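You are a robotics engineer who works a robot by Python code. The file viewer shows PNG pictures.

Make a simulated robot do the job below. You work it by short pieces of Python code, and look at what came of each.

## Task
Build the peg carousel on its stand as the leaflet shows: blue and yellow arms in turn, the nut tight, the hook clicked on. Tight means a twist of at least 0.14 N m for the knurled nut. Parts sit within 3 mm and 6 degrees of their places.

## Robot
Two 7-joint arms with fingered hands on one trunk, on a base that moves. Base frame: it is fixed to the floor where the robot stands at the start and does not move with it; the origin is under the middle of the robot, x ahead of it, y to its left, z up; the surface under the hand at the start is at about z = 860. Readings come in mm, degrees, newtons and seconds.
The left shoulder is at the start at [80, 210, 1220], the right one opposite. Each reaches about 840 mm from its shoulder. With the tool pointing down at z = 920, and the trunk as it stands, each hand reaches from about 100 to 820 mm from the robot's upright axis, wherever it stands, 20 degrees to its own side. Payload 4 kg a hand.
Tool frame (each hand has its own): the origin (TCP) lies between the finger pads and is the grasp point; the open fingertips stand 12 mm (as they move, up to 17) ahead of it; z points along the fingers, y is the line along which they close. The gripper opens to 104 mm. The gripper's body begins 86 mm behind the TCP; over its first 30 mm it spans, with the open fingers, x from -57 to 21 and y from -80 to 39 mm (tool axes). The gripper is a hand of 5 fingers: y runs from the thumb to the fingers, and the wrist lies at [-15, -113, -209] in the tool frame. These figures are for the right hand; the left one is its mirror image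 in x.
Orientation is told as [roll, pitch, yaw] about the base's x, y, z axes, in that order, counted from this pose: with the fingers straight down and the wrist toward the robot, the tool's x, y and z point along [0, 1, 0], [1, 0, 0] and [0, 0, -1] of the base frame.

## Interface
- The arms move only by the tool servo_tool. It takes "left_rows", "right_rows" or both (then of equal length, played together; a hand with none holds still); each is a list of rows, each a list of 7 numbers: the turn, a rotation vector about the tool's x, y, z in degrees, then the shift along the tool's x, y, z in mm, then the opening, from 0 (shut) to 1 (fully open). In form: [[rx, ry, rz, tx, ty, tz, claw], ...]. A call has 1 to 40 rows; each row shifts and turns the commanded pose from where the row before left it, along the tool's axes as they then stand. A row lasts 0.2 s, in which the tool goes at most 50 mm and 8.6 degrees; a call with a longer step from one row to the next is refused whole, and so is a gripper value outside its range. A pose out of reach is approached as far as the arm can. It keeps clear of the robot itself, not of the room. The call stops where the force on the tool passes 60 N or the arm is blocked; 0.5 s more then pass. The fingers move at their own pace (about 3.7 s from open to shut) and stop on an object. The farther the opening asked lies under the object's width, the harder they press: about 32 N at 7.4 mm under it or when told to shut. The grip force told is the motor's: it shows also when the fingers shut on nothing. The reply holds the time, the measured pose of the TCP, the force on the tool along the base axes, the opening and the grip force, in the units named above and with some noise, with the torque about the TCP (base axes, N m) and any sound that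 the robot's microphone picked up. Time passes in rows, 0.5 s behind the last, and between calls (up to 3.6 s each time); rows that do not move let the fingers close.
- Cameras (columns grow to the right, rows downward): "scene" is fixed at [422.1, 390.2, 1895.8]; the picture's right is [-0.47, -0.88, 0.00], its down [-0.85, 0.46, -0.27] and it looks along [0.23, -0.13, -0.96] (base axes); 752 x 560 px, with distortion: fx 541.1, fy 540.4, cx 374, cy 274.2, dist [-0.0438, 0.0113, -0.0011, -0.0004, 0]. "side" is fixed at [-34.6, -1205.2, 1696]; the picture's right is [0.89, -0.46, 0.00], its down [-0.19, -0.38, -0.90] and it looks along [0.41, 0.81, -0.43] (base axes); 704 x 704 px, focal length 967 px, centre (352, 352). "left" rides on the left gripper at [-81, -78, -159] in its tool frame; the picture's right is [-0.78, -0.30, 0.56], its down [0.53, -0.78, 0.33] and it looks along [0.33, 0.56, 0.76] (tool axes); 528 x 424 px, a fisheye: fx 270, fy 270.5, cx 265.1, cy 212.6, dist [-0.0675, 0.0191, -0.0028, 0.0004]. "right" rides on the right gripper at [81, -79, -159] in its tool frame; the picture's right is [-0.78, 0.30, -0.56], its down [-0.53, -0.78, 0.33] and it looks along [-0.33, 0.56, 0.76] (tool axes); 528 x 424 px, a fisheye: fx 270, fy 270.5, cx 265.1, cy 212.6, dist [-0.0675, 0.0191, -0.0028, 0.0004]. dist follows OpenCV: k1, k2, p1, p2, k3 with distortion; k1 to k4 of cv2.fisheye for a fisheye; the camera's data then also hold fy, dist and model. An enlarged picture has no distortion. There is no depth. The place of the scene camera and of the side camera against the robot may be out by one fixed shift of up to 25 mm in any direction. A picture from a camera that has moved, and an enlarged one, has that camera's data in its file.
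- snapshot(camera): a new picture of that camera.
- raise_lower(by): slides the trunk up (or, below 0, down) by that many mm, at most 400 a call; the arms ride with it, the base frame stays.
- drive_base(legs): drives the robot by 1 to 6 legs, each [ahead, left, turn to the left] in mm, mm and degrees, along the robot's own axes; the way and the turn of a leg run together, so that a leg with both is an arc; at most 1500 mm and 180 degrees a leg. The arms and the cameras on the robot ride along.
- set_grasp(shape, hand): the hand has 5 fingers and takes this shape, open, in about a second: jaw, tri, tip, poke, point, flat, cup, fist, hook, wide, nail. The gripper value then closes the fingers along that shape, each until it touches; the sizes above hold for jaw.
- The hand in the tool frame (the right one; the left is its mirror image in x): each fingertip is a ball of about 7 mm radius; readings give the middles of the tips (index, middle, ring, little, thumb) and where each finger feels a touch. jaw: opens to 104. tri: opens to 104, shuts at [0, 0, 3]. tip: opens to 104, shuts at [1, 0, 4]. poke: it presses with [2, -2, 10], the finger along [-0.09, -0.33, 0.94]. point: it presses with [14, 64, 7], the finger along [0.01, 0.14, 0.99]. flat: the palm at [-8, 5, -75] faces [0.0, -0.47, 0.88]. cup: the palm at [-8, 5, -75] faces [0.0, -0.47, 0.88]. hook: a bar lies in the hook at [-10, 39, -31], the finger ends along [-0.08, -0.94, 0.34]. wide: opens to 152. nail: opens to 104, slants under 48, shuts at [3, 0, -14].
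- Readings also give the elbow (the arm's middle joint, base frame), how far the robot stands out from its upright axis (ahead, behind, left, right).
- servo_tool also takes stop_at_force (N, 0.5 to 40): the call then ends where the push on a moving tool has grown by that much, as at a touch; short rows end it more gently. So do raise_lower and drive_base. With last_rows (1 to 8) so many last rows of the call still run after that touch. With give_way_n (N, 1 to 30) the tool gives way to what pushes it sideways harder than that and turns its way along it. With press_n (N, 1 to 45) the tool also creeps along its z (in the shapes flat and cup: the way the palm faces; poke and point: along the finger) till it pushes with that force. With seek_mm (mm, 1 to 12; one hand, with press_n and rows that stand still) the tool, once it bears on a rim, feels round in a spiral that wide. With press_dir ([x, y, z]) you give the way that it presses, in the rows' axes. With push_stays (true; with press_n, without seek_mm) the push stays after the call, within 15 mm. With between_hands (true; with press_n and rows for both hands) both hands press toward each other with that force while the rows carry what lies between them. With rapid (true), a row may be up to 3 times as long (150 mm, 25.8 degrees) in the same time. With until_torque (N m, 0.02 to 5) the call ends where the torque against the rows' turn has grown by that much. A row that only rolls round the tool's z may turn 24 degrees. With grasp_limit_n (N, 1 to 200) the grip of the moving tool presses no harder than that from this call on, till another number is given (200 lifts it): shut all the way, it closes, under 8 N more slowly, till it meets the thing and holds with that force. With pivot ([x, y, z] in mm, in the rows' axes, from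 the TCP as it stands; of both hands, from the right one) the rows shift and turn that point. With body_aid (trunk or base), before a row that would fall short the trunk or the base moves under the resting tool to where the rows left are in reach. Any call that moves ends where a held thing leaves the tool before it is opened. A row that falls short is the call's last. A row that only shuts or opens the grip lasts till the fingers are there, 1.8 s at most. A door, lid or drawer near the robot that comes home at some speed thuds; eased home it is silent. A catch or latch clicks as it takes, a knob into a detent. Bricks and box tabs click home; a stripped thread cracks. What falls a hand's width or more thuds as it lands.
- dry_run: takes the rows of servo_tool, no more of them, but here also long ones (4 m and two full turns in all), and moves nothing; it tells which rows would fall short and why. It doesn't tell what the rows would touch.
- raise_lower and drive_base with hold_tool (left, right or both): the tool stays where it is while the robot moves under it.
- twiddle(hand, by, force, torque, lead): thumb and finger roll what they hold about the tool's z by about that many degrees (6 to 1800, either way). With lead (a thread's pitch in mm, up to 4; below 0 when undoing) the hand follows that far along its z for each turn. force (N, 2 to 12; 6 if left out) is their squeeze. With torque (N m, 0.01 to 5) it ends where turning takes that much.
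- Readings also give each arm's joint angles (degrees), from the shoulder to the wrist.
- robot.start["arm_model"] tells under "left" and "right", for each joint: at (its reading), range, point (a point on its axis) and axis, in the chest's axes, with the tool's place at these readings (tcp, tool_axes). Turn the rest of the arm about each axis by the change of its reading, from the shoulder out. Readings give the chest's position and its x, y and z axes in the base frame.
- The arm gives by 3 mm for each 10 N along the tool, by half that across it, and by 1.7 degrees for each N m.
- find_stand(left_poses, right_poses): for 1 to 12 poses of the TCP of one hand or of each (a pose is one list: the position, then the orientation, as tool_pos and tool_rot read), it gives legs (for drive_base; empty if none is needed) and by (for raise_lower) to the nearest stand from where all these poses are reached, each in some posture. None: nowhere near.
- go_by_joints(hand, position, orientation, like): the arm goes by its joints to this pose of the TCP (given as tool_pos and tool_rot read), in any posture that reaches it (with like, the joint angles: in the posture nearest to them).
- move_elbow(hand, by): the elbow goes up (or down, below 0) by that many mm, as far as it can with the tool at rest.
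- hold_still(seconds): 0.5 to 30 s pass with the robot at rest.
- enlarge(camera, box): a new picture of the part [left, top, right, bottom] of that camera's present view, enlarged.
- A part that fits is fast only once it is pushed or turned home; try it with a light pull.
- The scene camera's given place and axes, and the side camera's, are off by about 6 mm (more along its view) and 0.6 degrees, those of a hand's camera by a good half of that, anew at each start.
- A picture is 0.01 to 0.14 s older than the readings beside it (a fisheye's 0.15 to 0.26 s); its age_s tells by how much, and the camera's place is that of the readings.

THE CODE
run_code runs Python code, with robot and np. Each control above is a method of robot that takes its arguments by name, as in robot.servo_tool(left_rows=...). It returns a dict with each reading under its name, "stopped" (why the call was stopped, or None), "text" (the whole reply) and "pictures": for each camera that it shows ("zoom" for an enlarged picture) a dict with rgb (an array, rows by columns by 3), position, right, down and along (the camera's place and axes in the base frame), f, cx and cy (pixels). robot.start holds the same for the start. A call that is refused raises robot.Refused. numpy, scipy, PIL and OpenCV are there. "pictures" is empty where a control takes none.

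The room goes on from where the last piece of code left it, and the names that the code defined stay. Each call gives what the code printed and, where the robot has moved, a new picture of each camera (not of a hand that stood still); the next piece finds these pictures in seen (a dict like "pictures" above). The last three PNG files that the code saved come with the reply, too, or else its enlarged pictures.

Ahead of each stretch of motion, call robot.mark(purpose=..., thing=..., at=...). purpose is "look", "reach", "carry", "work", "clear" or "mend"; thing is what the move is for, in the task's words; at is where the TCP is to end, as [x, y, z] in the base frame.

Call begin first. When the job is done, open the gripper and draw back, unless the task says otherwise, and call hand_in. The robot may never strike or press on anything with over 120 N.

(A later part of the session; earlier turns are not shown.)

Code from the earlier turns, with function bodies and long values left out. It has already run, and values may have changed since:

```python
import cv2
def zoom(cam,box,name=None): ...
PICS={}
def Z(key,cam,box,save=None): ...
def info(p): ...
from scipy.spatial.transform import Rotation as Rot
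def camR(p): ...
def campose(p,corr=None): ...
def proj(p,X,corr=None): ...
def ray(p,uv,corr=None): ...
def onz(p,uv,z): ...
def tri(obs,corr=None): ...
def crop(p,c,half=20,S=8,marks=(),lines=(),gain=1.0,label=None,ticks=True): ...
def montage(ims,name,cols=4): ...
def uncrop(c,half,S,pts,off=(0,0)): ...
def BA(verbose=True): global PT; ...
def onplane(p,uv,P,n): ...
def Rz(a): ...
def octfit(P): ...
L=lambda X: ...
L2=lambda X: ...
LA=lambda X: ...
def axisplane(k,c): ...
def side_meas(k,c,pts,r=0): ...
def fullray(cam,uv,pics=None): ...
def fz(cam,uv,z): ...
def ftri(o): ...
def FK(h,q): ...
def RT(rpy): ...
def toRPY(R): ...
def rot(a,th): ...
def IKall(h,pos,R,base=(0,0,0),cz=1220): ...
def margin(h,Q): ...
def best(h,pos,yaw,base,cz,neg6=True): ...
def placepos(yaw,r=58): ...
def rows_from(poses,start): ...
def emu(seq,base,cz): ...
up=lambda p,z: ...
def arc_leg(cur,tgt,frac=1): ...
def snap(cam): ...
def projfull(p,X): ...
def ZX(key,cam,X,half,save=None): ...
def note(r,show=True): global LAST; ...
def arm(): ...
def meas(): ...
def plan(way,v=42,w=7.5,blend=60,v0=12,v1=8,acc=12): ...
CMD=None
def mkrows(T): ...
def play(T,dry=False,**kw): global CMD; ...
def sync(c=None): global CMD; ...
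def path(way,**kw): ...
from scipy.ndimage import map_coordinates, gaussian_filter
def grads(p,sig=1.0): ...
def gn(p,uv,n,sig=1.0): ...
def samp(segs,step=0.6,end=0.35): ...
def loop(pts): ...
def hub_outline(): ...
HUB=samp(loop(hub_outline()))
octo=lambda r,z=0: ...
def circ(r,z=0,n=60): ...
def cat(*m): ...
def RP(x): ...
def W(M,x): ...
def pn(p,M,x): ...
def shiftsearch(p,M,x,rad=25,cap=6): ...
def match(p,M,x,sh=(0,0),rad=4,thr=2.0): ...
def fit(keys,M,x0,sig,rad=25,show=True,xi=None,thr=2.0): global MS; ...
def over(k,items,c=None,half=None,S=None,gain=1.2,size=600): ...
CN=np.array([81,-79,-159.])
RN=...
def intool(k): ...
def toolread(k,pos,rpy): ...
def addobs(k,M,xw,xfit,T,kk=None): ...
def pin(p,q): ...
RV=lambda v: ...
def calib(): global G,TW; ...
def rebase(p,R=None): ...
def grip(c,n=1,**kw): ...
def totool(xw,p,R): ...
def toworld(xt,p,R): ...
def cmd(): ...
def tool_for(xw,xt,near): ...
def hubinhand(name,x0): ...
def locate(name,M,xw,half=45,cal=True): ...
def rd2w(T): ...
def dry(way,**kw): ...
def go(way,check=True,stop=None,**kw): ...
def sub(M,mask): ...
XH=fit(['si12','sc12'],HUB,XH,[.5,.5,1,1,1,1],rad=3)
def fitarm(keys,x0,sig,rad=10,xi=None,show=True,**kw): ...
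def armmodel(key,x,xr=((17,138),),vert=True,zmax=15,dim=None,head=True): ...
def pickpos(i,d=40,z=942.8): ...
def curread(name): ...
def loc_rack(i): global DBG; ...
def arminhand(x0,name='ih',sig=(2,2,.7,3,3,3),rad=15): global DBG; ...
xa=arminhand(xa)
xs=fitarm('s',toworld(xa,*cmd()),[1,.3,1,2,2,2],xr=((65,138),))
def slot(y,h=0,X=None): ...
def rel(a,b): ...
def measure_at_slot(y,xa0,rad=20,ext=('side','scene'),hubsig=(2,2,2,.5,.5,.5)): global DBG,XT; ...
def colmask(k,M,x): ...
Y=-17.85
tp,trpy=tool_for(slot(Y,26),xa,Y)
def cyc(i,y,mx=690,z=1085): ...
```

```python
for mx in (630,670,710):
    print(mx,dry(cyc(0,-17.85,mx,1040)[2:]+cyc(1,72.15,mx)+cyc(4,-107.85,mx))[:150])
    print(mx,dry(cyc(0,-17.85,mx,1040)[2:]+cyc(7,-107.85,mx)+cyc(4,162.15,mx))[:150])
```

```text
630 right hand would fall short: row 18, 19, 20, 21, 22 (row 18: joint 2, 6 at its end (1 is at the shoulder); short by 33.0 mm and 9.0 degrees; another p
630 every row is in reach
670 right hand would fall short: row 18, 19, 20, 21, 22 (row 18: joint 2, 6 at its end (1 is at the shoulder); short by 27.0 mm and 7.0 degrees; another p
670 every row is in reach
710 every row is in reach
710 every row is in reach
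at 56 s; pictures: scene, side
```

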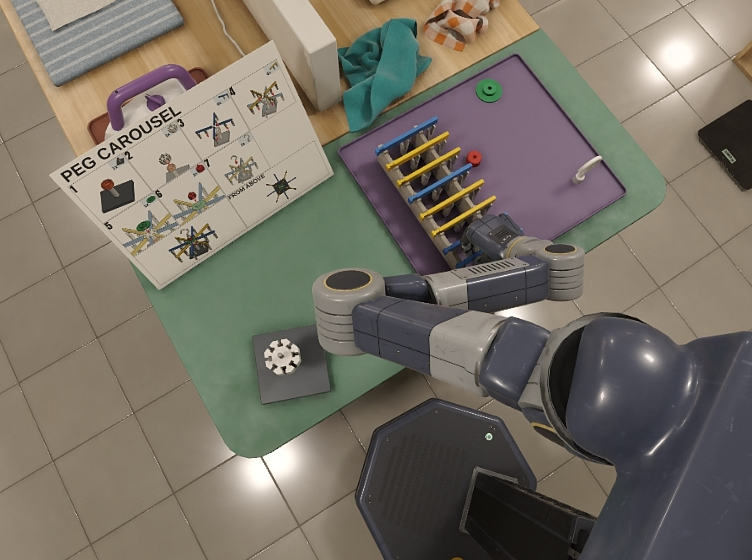

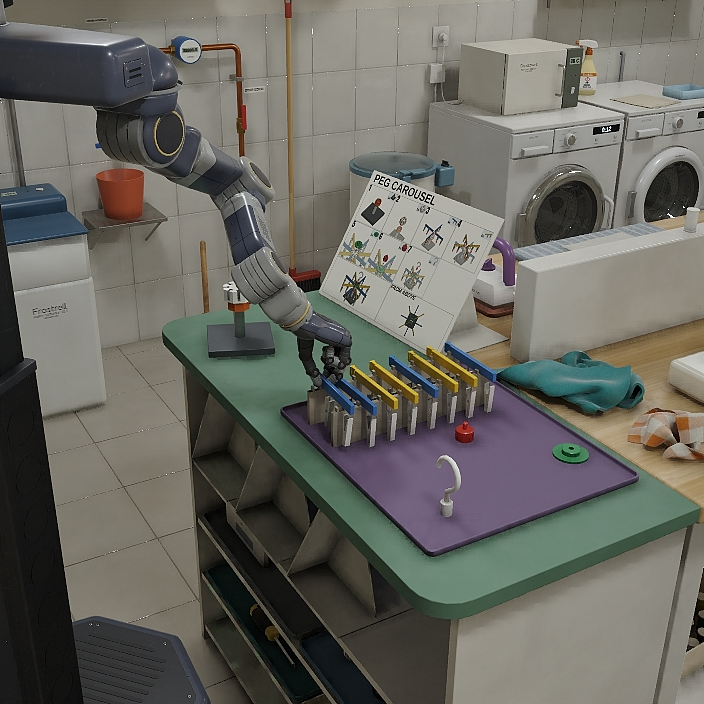

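```python
go([(up(CMD,1052),3,0),((665,260,1052),-7,0),(up(tp,1040),trpy,0),(tp,trpy,0)],v=36,blend=[22,100,30],v0=10,v1=4,acc=8);arm()
xa,p,rpy=measure_at_slot(Y,xa)
```

```text
t 61.0 pos [577.2, 424.3, 1009.5] rot [-1.9, -3.1, -16.7] F [-0.3, 0.0, -1.1] T [0.03, 0.02, 0.0] w 4.3 g 12.1 stop None right joints allow a turn about the tool's z of: [150.0, -10.0]
   right_touch [[8.4, 4.1, 3.4], [-9.2, 3.1, 3.7], None, None, [-0.8, -4.6, 2.7]]
q [-82.3, 73.4, 115.9, 110.1, -92.8, -39.8, 41.8] elbow [168.3, 419.2, 1294.4] chest [151.8, 294.5, 1370.4] tips [[9.7, 9.0, 3.9], [-8.7, 8.6, 4.6], [-25.1, -5.3, -65.3], [-36.5, -5.3, -71.6], [0.2, -9.2, 3.2]]
['slt'] [ 39.25   2.06  -2.97 176.51  -2.15 180.82] [('251/276', 0.17)]
['slt'] [  56.12    0.7    24.27 -177.94   -3.04   90.85] [('577/587', 0.01)]
TCP [ 580.1   423.96 1008.92] [ -1.88  -3.04 -16.94] -read [ 0.06 -0.84 -0.66] [ 0.06  0.05 -0.07] -cmd [0.92 0.67 1.06] [ 0.57 -0.1   0.17]
arm in slot frame (hand cam) [-0.87  0.17 27.86 -0.43  0.09  0.14]
['slw', 'side', 'scene'] [ 592.21  462.12 1013.22    0.34    0.33 -107.86] [('248/276', 0.21), ('204/240', 0.27), ('92/95', 0.23)]
arm in slot frame (all) [-1.57 -1.35 30.38  0.3   0.1   0.02]
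at 61 s; pictures: scene, right, side, a.png
```

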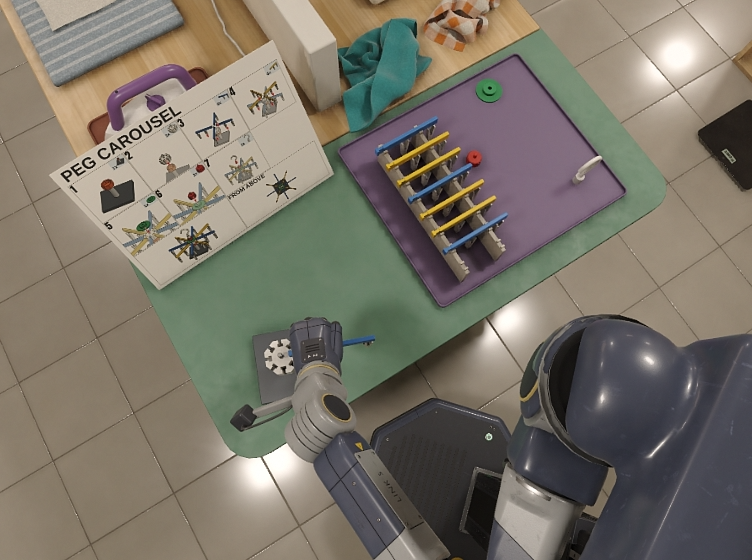

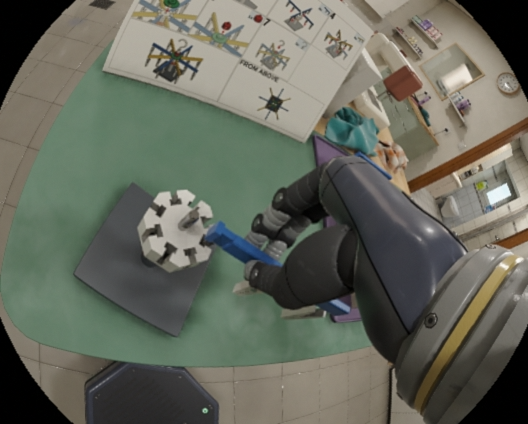

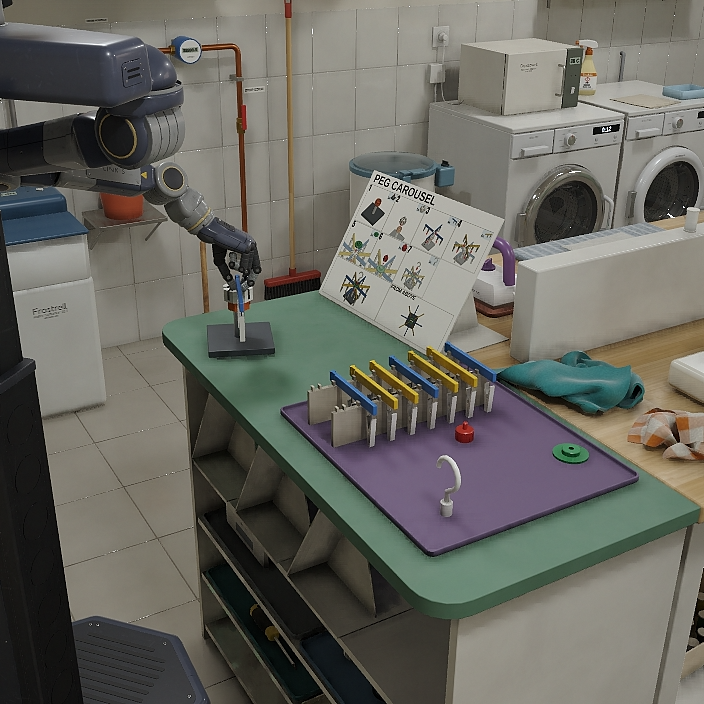

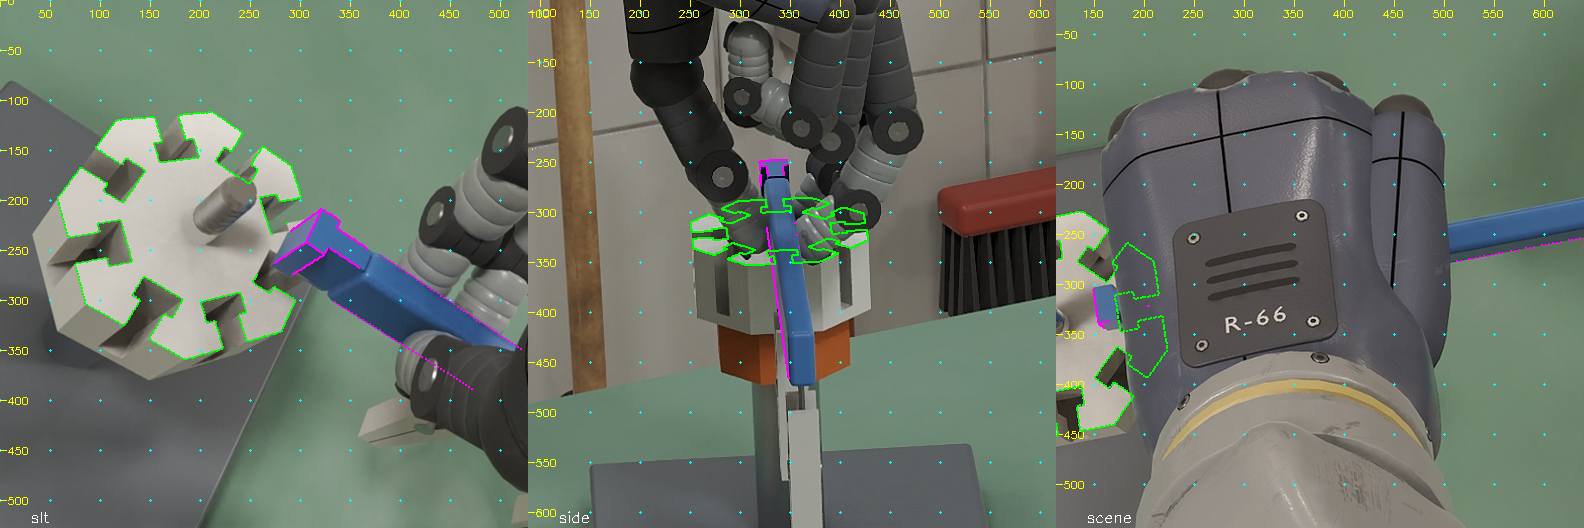

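```python
def colmask(k,M,x):
    hsv=cv2.cvtColor(PICS[k]['rgb'],cv2.COLOR_RGB2HSV);h,s=hsv[...,0],hsv[...,1]
    m=((((h>95)&(h<112)&(s>100))|((h>19)&(h<32)&(s>150)))).astype(np.uint8);m=cv2.dilate(cv2.erode(m,np.ones((3,3))),np.ones((13,13)))
    uv=proj(PICS[k],W(M,x)[0]);ok=map_coordinates(m,[uv[:,1],uv[:,0]],order=0)>0;ok[:2]=True;return sub(M,ok)
X2=toworld(xa,p,RT(rpy))
Ms=[colmask(c,armmodel(c,X2),X2) for c in ('side','scene')]
X3=fit(['side','scene'],Ms,X2,[1,1,1,2,2,2],rad=0);print(rel(X3,slot(Y)),totool(X3,p,RT(rpy)))
X4=fit(['slw','side','scene'],[armmodel('slw',X2,xr=((17,60),))]+Ms,X3,[1,1,1,2,2,2],rad=0);print(rel(X4,slot(Y)),totool(X4,p,RT(rpy)))
print(fitarm('slt',totool(X4,p,RT(rpy)),[3,3,3,3,3,3],rad=0,xr=((17,60),)))
montage([over(c,[(m,X4),(HUB,XH)],c=proj(PICS[c],X4[:3]),half=h_,size=560) for c,m,h_ in zip(('side','scene','slw'),Ms+[armmodel('slw',X4,xr=((17,60),))],(46,46,70))],'a.png')
```

```text
['side', 'scene'] [ 592.14  462.1  1013.33    1.25   -0.27 -107.81] [('309/376', 0.32), ('146/160', 0.25)]
[-1.53 -1.41 30.49  1.22 -0.49  0.07] [  39.83    0.64   -5.69  178.18   -1.56 -179.15]
['slw', 'side', 'scene'] [ 592.2   462.14 1013.24    0.09    0.41 -107.73] [('249/276', 0.21), ('340/376', 0.34), ('146/160', 0.28)]
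[-1.58 -1.36 30.4   0.06  0.19  0.15] [  39.88    0.68   -5.6   177.02   -2.25 -179.19]
['slt'] [  39.43    1.7    -3.66  176.73   -2.06 -179.09] [('250/276', 0.02)]
[  39.43    1.7    -3.66  176.73   -2.06 -179.09]
at 61 s; pictures: a.png
```

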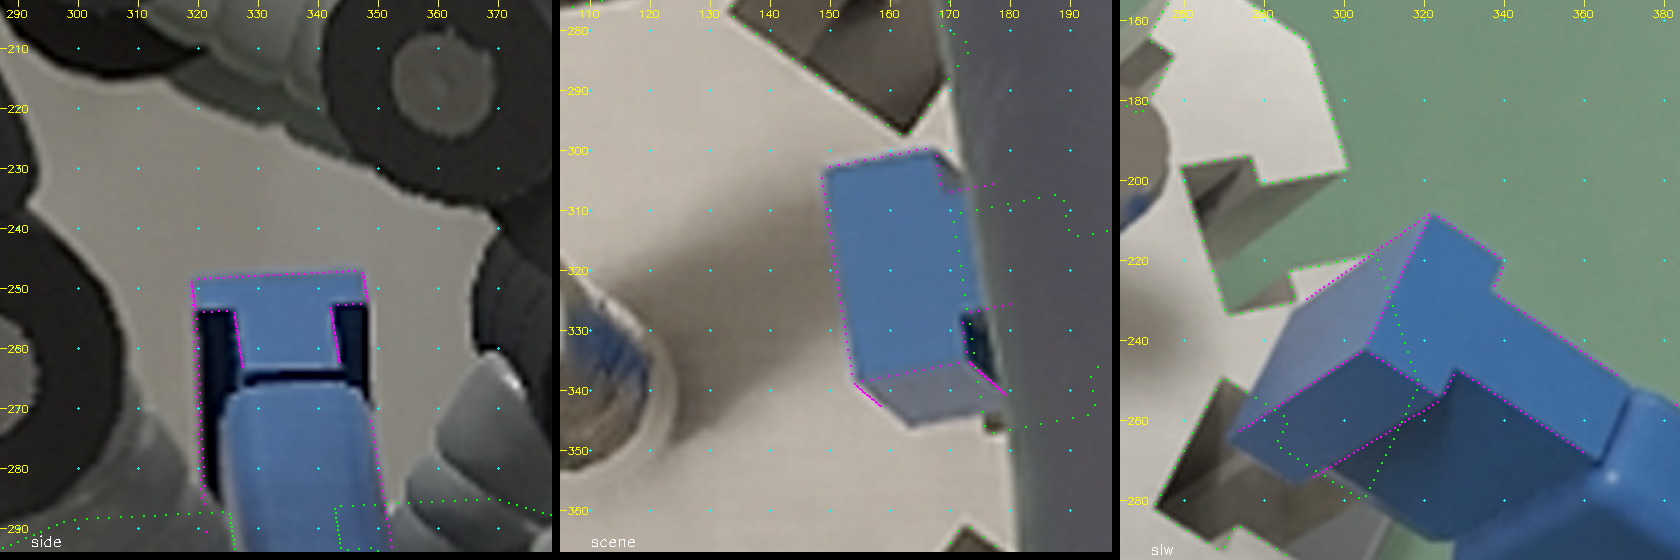

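```python
xa=totool(X4,p,RT(rpy));rebase(p,RT(rpy))
tp,trpy=tool_for(slot(Y,21),xa,Y);print(tp,trpy)
go([(tp+[0,0,3],trpy,0),(tp,trpy,0)],v=5,blend=2,v0=4,v1=1.5,acc=2,check=False)
xa,p,rpy=measure_at_slot(Y,xa)
```

```text
[580.82 422.09 999.65] [ -2.06  -2.98 -17.08]
t 62.7 pos [578.3, 419.0, 998.8] rot [-2.6, -3.1, -17.1] F [-0.1, -0.6, 0.5] T [-0.01, -0.02, -0.01] w 4.3 g 11.9 stop None right joints allow a turn about the tool's z of: [150.0, -10.0]
   right_touch [[9.2, 4.3, 3.6], [-9.1, 3.9, 5.0], None, None, [-0.1, -3.9, 3.0]]
['slt'] [  39.73    1.06   -4.86  177.01   -1.94 -178.99] [('246/276', 0.04)]
['slt'] [  58.22   -0.1    14.33 -177.27   -2.94   90.34] [('591/602', 0.02)]
TCP [580.25 421.58 999.77] [ -2.52  -2.96 -17.41] -read [-1.27  1.38  0.86] [ 0.09  0.09 -0.07] -cmd [-0.57 -0.51  0.12] [-0.46  0.02 -0.33]
arm in slot frame (hand cam) [ 0.82  0.29 20.09 -0.03 -0.76 -0.57]
['slw', 'side', 'scene'] [ 593.78  458.63 1001.37   -0.53   -0.27 -108.16] [('247/276', 0.05), ('226/261', 0.26), ('117/134', 0.27)]
arm in slot frame (all) [ 1.32  1.2  18.54 -0.56 -0.5  -0.27]
at 63 s; pictures: scene, right, side, a.png
```

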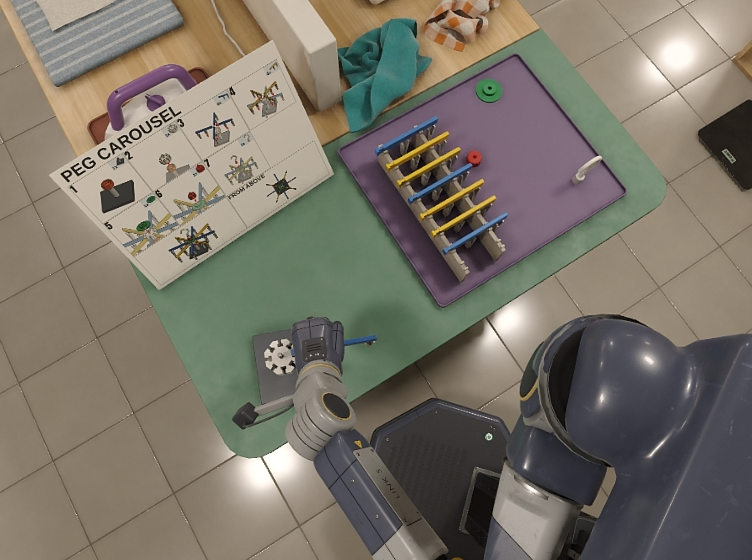

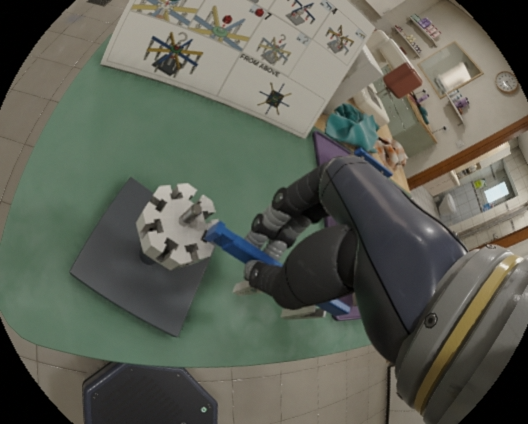

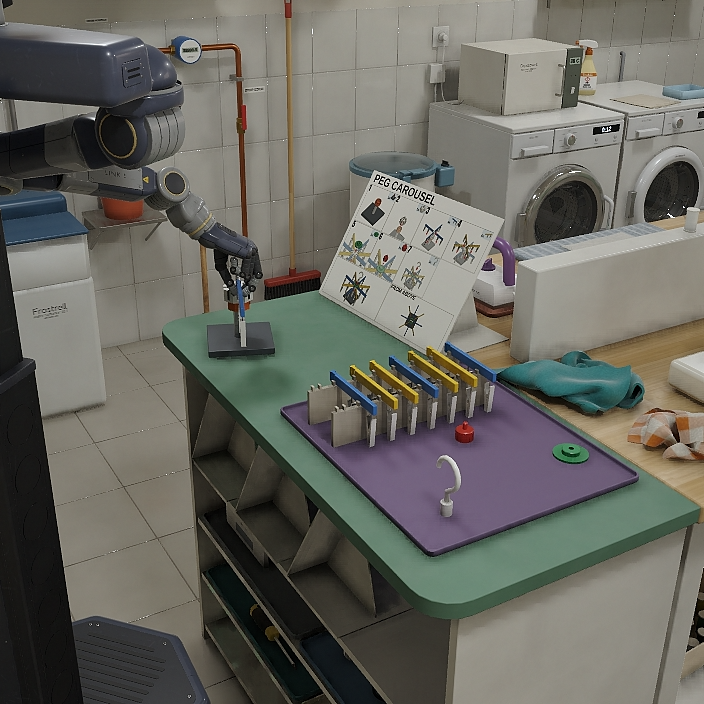

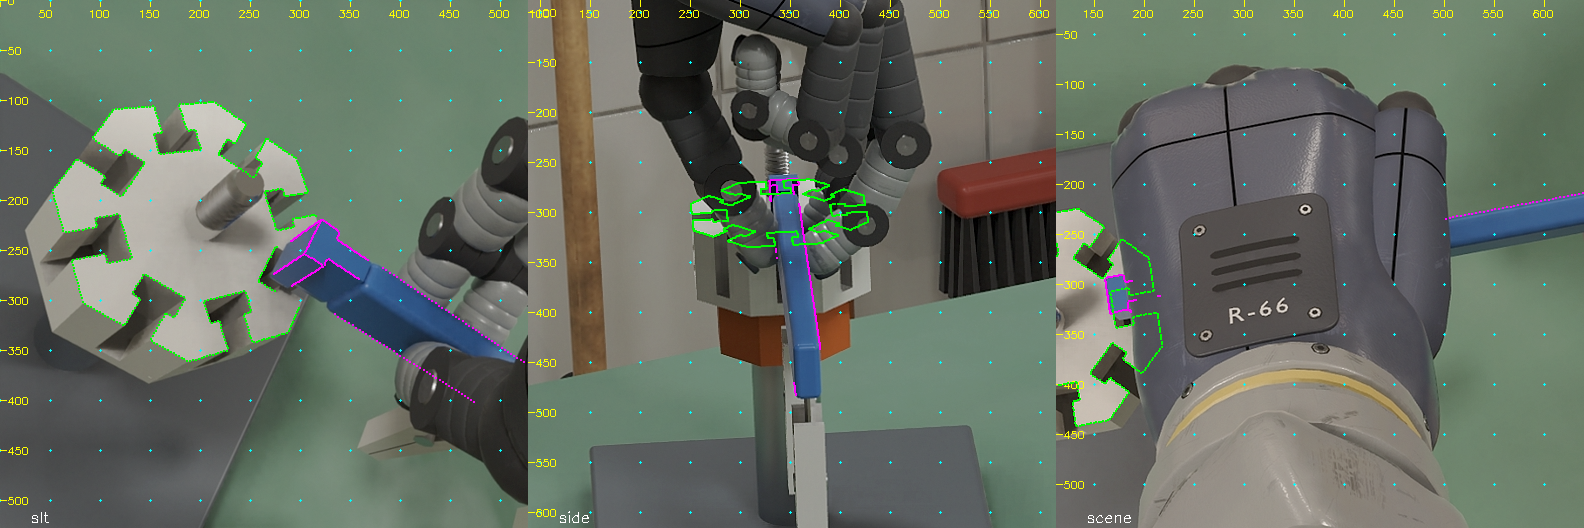

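```python
def match(p,M,x,sh=(0,0),rad=4,thr=2.0):
    uv,n=pn(p,M,x);uv=uv+sh;d=np.arange(-rad,rad+.01,0.25)
    g=gn(p,uv[:,None]+d[None,:,None]*n[:,None],n[:,None]);g=gaussian_filter(g,(0,2));j=np.argmax(g,1)
    ok=(g.max(1)>thr)&(j>0)&(j<len(d)-1);jj=np.clip(j,1,len(d)-2);I=np.arange(len(j))
    a,b,c=g[I,jj-1],g[I,jj],g[I,jj+1];dd=d[jj]+0.25*np.clip(0.5*(a-c)/(a-2*b+c-1e-9),-.5,.5)
    return np.where(ok)[0],(uv+dd[:,None]*n)[ok],n[ok]
Xw=toworld(xa,p,RT(rpy))
for hf,off in ((50,-10),(60,0),(75,10),(75,15),(90,10)):
    ZX('t','right',Xw[:3]+RP(Xw)@[off,0,-10],hf);k=intool('t');print(PICS['t']['f'],PICS['t']['age_s'])
    fit(k,HUB,XT,(2,2,2,.5,.5,.5),rad=3);fitarm(k,xa,[3,3,3,3,3,3],rad=3,xr=((17,60),))
for c in ('side','scene'): ZX(c,c,Xw[:3]+RP(Xw)@[55,0,-10],58)
print(fit(['side','scene'],HUB,XH,[.5,.5,.5,1,1,1],rad=0)-XH)
Ms=[colmask(c,armmodel(c,Xw),Xw) for c in ('side','scene')]
X3=fit(['side','scene'],Ms,Xw,[1,1,1,2,2,2],rad=6);print(rel(X3,slot(Y)),totool(X3,p,RT(rpy)))
montage([over(c,[(m,X3),(HUB,XH)],c=proj(PICS[c],X3[:3]),half=h_,size=560) for c,m,h_ in zip(('side','scene','slw'),Ms+[armmodel('slw',X4,xr=((17,60),))],(46,46,70))],'a.png')
```

```text
1258.0 0.201
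['tt'] [  58.16   -0.11   14.35 -177.32   -2.92   90.36] [('609/664', 0.12)]
['tt'] [  39.4     1.59   -3.88  176.66   -2.13 -179.07] [('211/276', 0.1)]
1057.3 0.201
['tt'] [  58.2    -0.06   14.44 -177.29   -2.92   90.34] [('607/664', 0.11)]
['tt'] [  39.45    1.62   -3.81  176.69   -2.12 -179.1 ] [('232/276', 0.09)]
831.9 0.201
['tt'] [  58.22   -0.09   14.35 -177.3    -2.93   90.34] [('608/664', 0.11)]
['tt'] [  39.4     1.73   -3.6   176.7    -2.15 -179.13] [('245/276', 0.08)]
835.9 0.201
['tt'] [  58.22   -0.15   14.25 -177.28   -2.94   90.35] [('608/664', 0.12)]
['tt'] [  39.42    1.64   -3.75  176.67   -2.07 -179.12] [('244/276', 0.08)]
665.0 0.201
['tt'] [  58.24   -0.15   14.18 -177.29   -2.96   90.34] [('607/664', 0.12)]
['tt'] [  39.39    1.76   -3.55  176.75   -2.08 -179.11] [('243/276', 0.06)]
['side', 'scene'] [598.16 476.29 983.02  -0.02  -0.43 -17.92] [('206/664', 0.3), ('526/664', 0.11)]
[-0.05  0.05  0.12 -0.24 -0.4  -0.04]
['side', 'scene'] [ 593.53  458.46 1003.09   -0.55   -0.49 -108.22] [('350/393', 0.3), ('125/149', 0.13)]
[ 1.55  1.02 20.26 -0.58 -0.71 -0.34] [  38.99    1.8    -4.95  176.46   -2.   -179.22]
at 63 s; pictures: a.png
```

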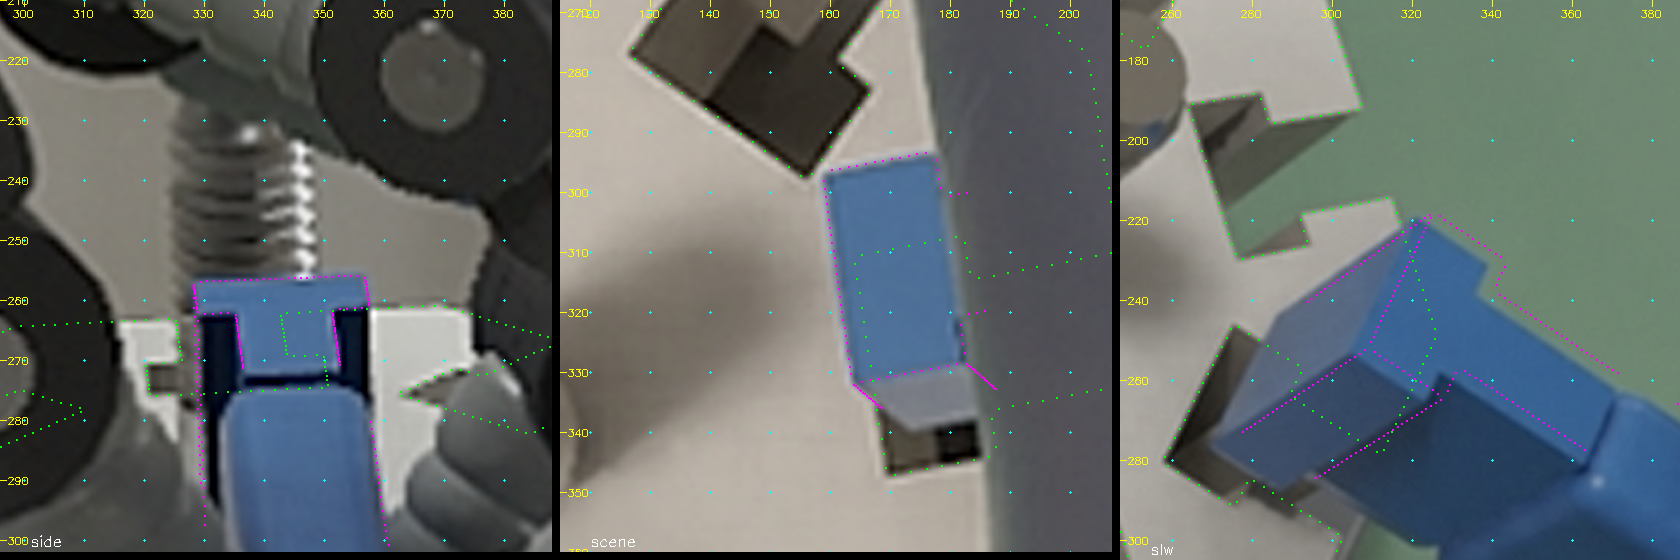

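```python
def go(way,check=True,stop=None,settle=0,**kw):
    T=path(way,**kw);T=np.vstack([T]+[T[-1:]]*settle)
    if check:
        d=robot.dry_run(right_rows=mkrows(T))['text']
        if not d.startswith('every'): raise RuntimeError(d)
    return play(T,**({'stop_at_force':stop} if stop else {}))
def measure_at_slot(y,xa0,rad=20,ext=('side','scene'),hubsig=(2,2,2,.5,.5,.5),close=False):
    global DBG,XT
    Xw=toworld(xa0,*cmd())
    ZX('sl','right',(Xw[:3]+RP(Xw)@[25,0,0]+XH[:3])/2,75);k=intool('sl');Tr=curread('sl')
    xf=fitarm(k,xa0,(3,3,3,3,3,3),rad=12,xr=((17,60),),show=False);xf=fitarm(k,xf,(3,3,3,3,3,3),rad=0,xr=((17,60),))
    xa=xf.copy();c0=campose(PICS[k])[1];xa[:3]=c0+(xf[:3]-c0)*DSC
    box=np.array([[a,b,c] for a in (-.5,80) for b in (-5,5) for c in (.5,-20.5)])@RP(xa).T+xa[:3]
    hull=cv2.convexHull(proj(PICS[k],box).astype(np.float32));x0=totool(XH,*Tr)
    Mh=sub(HUB,hubmask()&np.array([cv2.pointPolygonTest(hull,(float(u),float(v)),True)<-3 for u,v in proj(PICS[k],W(HUB,x0)[0])]))
    XT=fit(k,Mh,x0,hubsig,rad=rad)
    p,rpy=tool_for(XH,XT,CMD[5]);print('TCP',p,rpy,'-read',p-Tr[0],(rpy-toRPY(Tr[1])+180)%360-180,'-cmd',p-CMD[:3],rpy-CMD[3:6])
    ims=[over(k,[(armmodel(k,xa,xr=((17,60),)),xa),(Mh,XT)],c=(264,264),half=264)]
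    Xw=toworld(xa,p,RT(rpy));print('HANDCAM arm in slot frame',rel(Xw,slot(y)))
    ks=[];Ms=[]
    for c in ext:
        ZX(c,c,Xw[:3]+RP(Xw)@[55,0,-10],58);m=colmask(c,armmodel(c,Xw),Xw)
        if len(m[0])>20: ks.append(c);Ms.append(m)
    if ks:
        X2=fit(ks,Ms,Xw,[1,1,1,1,1,1],rad=6);print('EXT arm in slot frame',rel(X2,slot(y)))
        ims+=[over(c,[(m,X2),(HUB,XH)],c=proj(PICS[c],X2[:3]+RP(X2)@[20,0,-8]),half=130,S=2) for c,m in zip(ks,Ms)]
    montage(ims,'a.png')
    return xa,p,rpy
FILLED=[]
def hubmask():
    P=HUB[0];a=np.degrees(np.arctan2(P[:,1],P[:,0]))+XH[5];ok=np.ones(len(P),bool)
    for y in FILLED: ok&=np.abs((a-(y-90)+180)%360-180)>17
    return ok
c0=campose(PICS['slt'])[1];DSC=(-5.6-c0[2])/(-3.66-c0[2]);print(DSC)
xa=np.array([39.88,0.68,-5.6,176.8,-2.15,-179.15])
pp_,rp_=tool_for(X3,xa,Y);rebase(pp_,RT([-2.55,-3.0,-17.4]))
tp,trpy=tool_for(slot(Y,20),xa,Y);print(CMD,tp,trpy)
go([(tp,trpy,0)],v=2,v0=2,v1=2,check=False,settle=3)
xa,p,rpy=measure_at_slot(Y,xa)
```

```text
0.9871780659079481
[581.09 420.34 999.33  -2.55  -3.   -17.4    0.  ] [580.87 422.09 998.58] [ -1.97  -3.21 -17.04]
t 63.6 pos [578.3, 421.7, 999.3] rot [-1.7, -3.1, -16.7] F [0.5, 0.7, -0.1] T [0.02, 0.0, 0.0] w 4.3 g 11.8 stop None right joints allow a turn about the tool's z of: [150.0, -10.0]
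   right_mean force [0.04, 0.07, -0.22]
   right_touch [[9.2, 4.4, 3.4], [-8.2, 4.1, 4.8], None, None, [0.5, -4.6, 3.2]]
['slt'] [  39.45    1.65   -3.78  176.76   -2.12 -179.12] [('248/276', 0.08)]
['slt'] [  56.64   -0.22   14.37 -178.24   -3.2    90.85] [('549/561', 0.1)]
TCP [581.18 422.66 998.82] [ -1.59  -3.21 -16.95] -read [-0.61 -0.23  0.39] [ 0.08  0.01 -0.  ] -cmd [0.31 0.57 0.24] [ 0.38 -0.    0.09]
HANDCAM arm in slot frame [-0.66 -0.03 20.62 -0.04  0.36  0.08]
['side', 'scene'] [ 593.36  460.91 1003.12    0.04    0.39 -107.71] [('303/337', 0.25), ('142/156', 0.17)]
EXT arm in slot frame [-0.72  0.11 20.28  0.01  0.16  0.17]
at 64 s; pictures: scene, side, a.png
```

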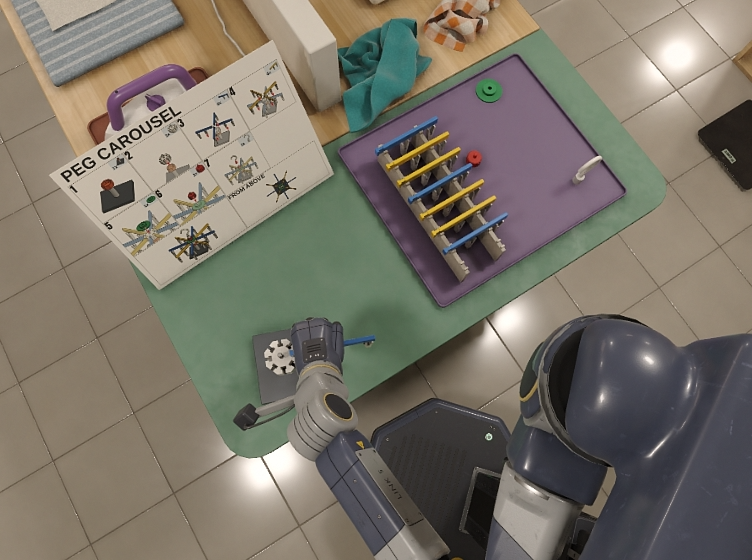

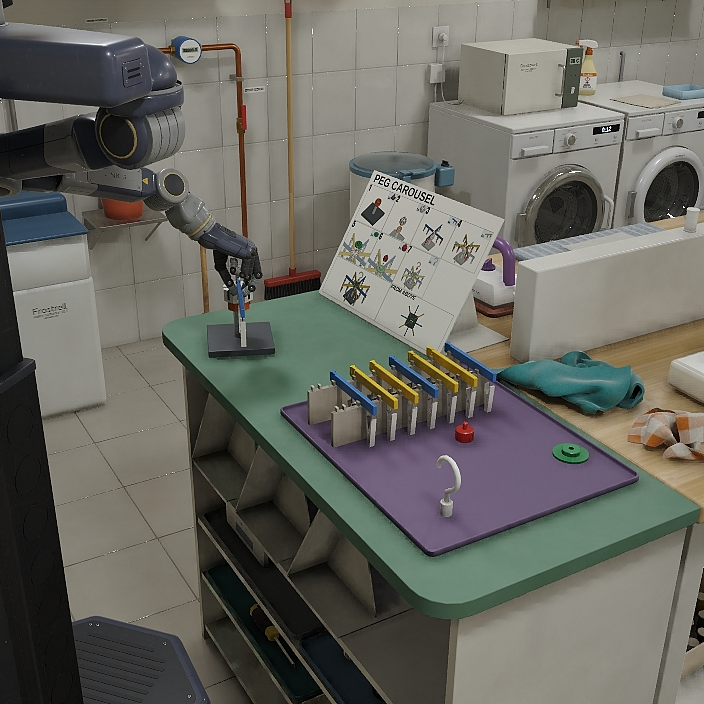

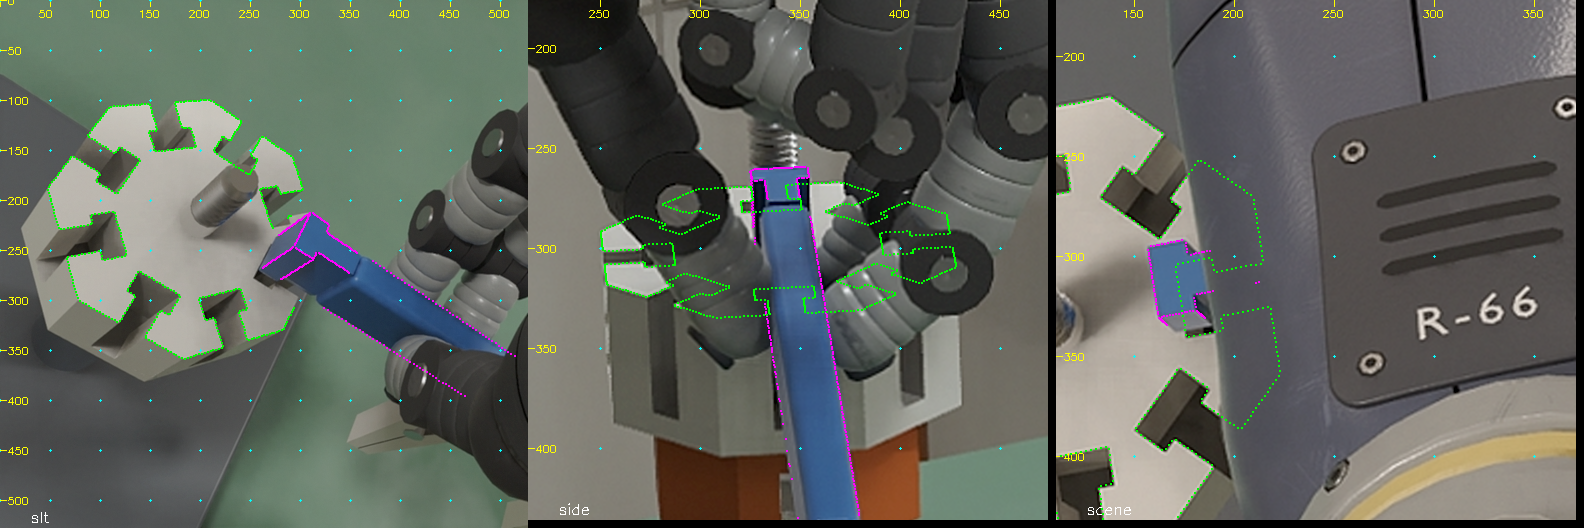

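```python
rebase(p,RT(rpy))
robot.mark(purpose='work',thing='blue arm',at=[float(v) for v in tool_for(slot(Y,0),xa,Y)[0]])
t1,r1_=tool_for(slot(Y,19.5),xa,Y);t2,_=tool_for(slot(Y,12),xa,Y)
go([(t1,r1_,0),(t2,r1_,0)],v=1.6,v0=1,v1=1,acc=.3,blend=.5,check=False,settle=1,stop=3)
xa0=xa.copy()
xa,p,rpy=measure_at_slot(Y,xa)
```

```text
t 65.4 pos [577.2, 420.3, 989.1] rot [-2.3, -3.3, -16.7] F [-0.7, 0.1, -1.1] T [0.01, 0.01, 0.01] w 4.4 g 11.9 stop None right joints allow a turn about the tool's z of: [150.0, -10.0]
   right_touch [[8.5, 4.0, 2.6], [-8.8, 2.7, 3.6], None, None, [-0.1, -3.8, 3.6]]
['slt'] [  39.37    2.55   -3.39  176.7    -2.32 -178.21] [('228/276', 0.11)]
['slt'] [  57.25    1.46    5.63 -177.69   -3.14   91.09] [('552/568', 0.11)]
TCP [580.04 422.18 990.58] [ -2.14  -3.13 -16.68] -read [-0.04  0.14  1.87] [0.11 0.14 0.24] -cmd [-0.92  0.14  0.13] [-0.2   0.12  0.33]
HANDCAM arm in slot frame [ 0.21 -0.22 11.67 -0.14  0.05 -0.58]
['side', 'scene'] [ 593.08  460.03  993.28   -0.75    0.15 -108.73] [('336/395', 0.25), ('169/181', 0.15)]
EXT arm in slot frame [ 0.23  0.11 10.45 -0.78 -0.08 -0.85]
at 65 s; pictures: scene, right, side, a.png
```

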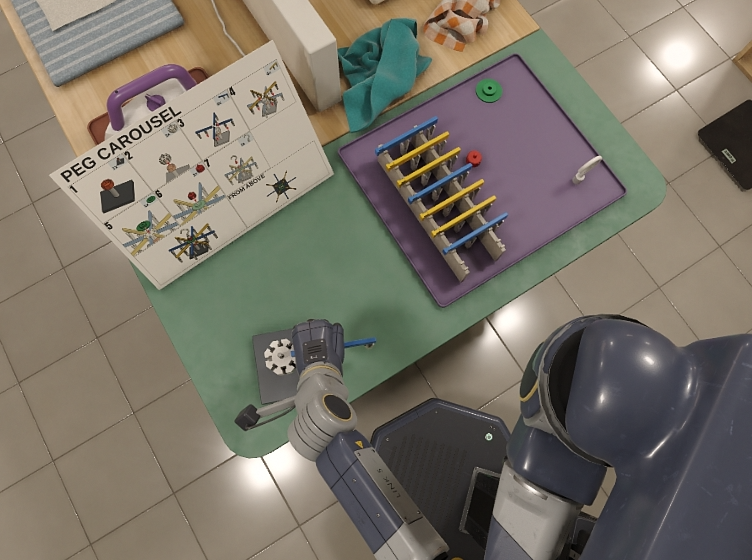

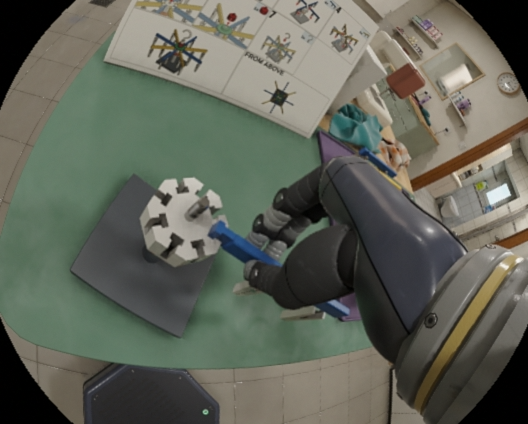

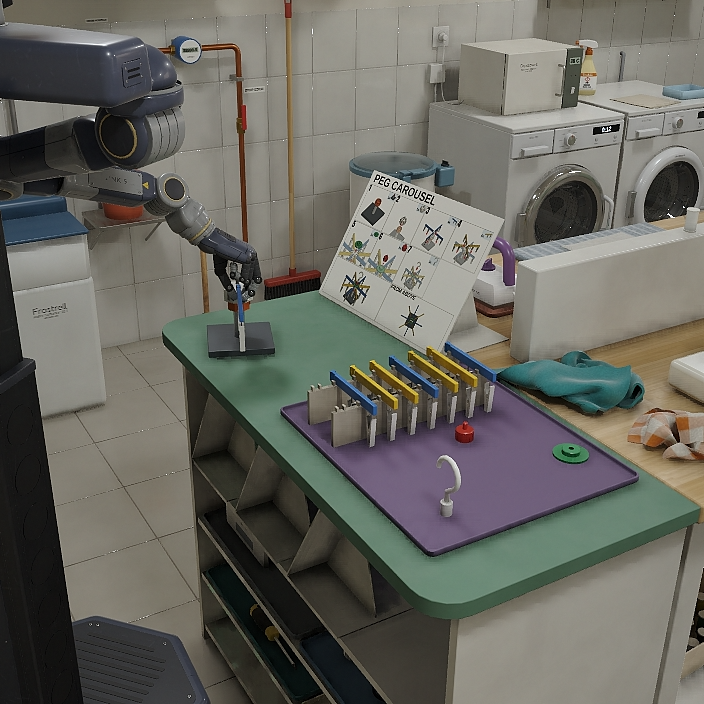

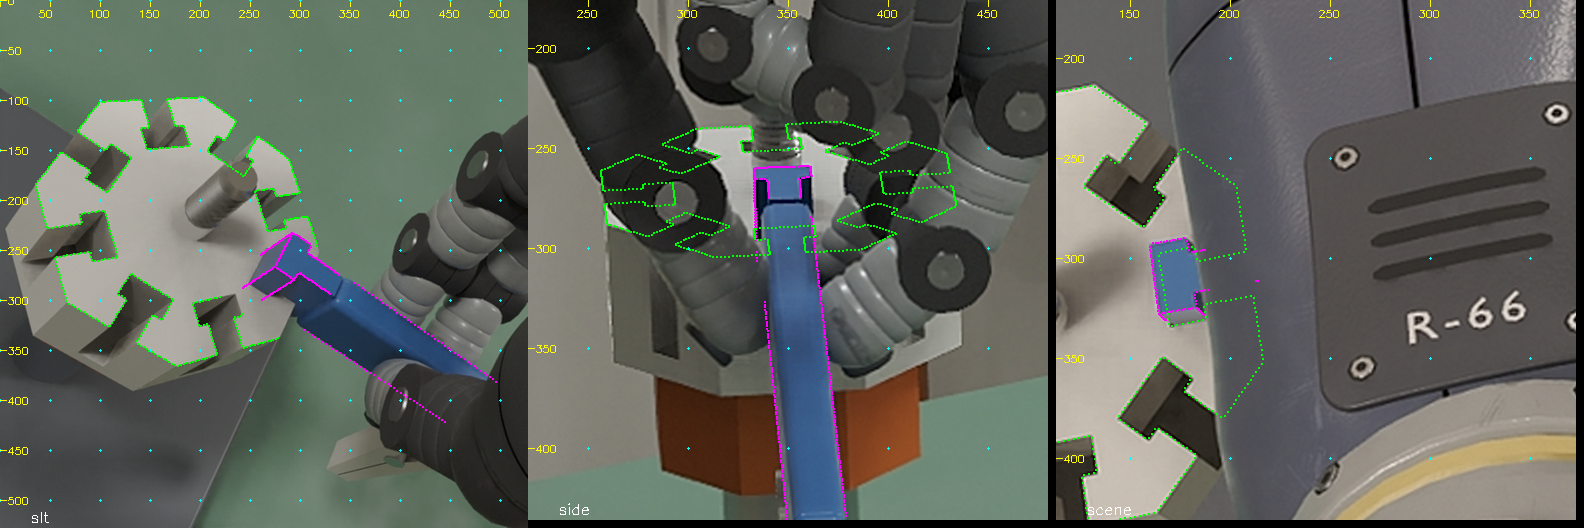

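```python
t3,_=tool_for(slot(Y,-1.5),xa0,Y);t3=t3+RT(r1_)[:,1]*0.6
go([(t3,r1_,0)],v=2,v0=1.5,v1=1,acc=.4,check=False,settle=2,stop=4)
xa,p,rpy=measure_at_slot(Y,xa)
```

```text
t 67.6 pos [577.4, 420.5, 977.7] rot [-2.2, -3.3, -16.6] F [-0.2, -0.3, 1.5] T [0.03, -0.01, 0.03] w 4.4 g 11.5 stop None right joints allow a turn about the tool's z of: [150.0, -10.0]
   right_mean force [-0.17, -0.49, 0.99]
   right_touch [[8.1, 4.5, 2.4], [-8.9, 3.5, 4.3], None, None, [0.1, -3.9, 2.5]]
['slt'] [  40.24   -1.05  -10.23  180.      1.61 -175.51] [('161/276', 0.21)]
['slt'] [  56.33    0.85   -7.92 -177.24   -3.22   90.76] [('540/556', 0.1)]
TCP [581.15 422.24 977.48] [ -2.58  -3.22 -16.98] -read [0.18 0.59 0.65] [-0.34  0.03 -0.12] -cmd [-0.41  0.33  0.5 ] [-0.63  0.03  0.03]
HANDCAM arm in slot frame [-1.29 -2.91  4.75  3.4  -4.14 -3.83]
['side', 'scene'] [ 588.3   465.8   988.6     1.34   -6.34 -109.72] [('95/138', 0.38), ('39/79', 0.31)]
EXT arm in slot frame [-3.77 -6.21  5.76  1.31 -6.57 -1.84]
at 68 s; pictures: scene, right, side, a.png
```

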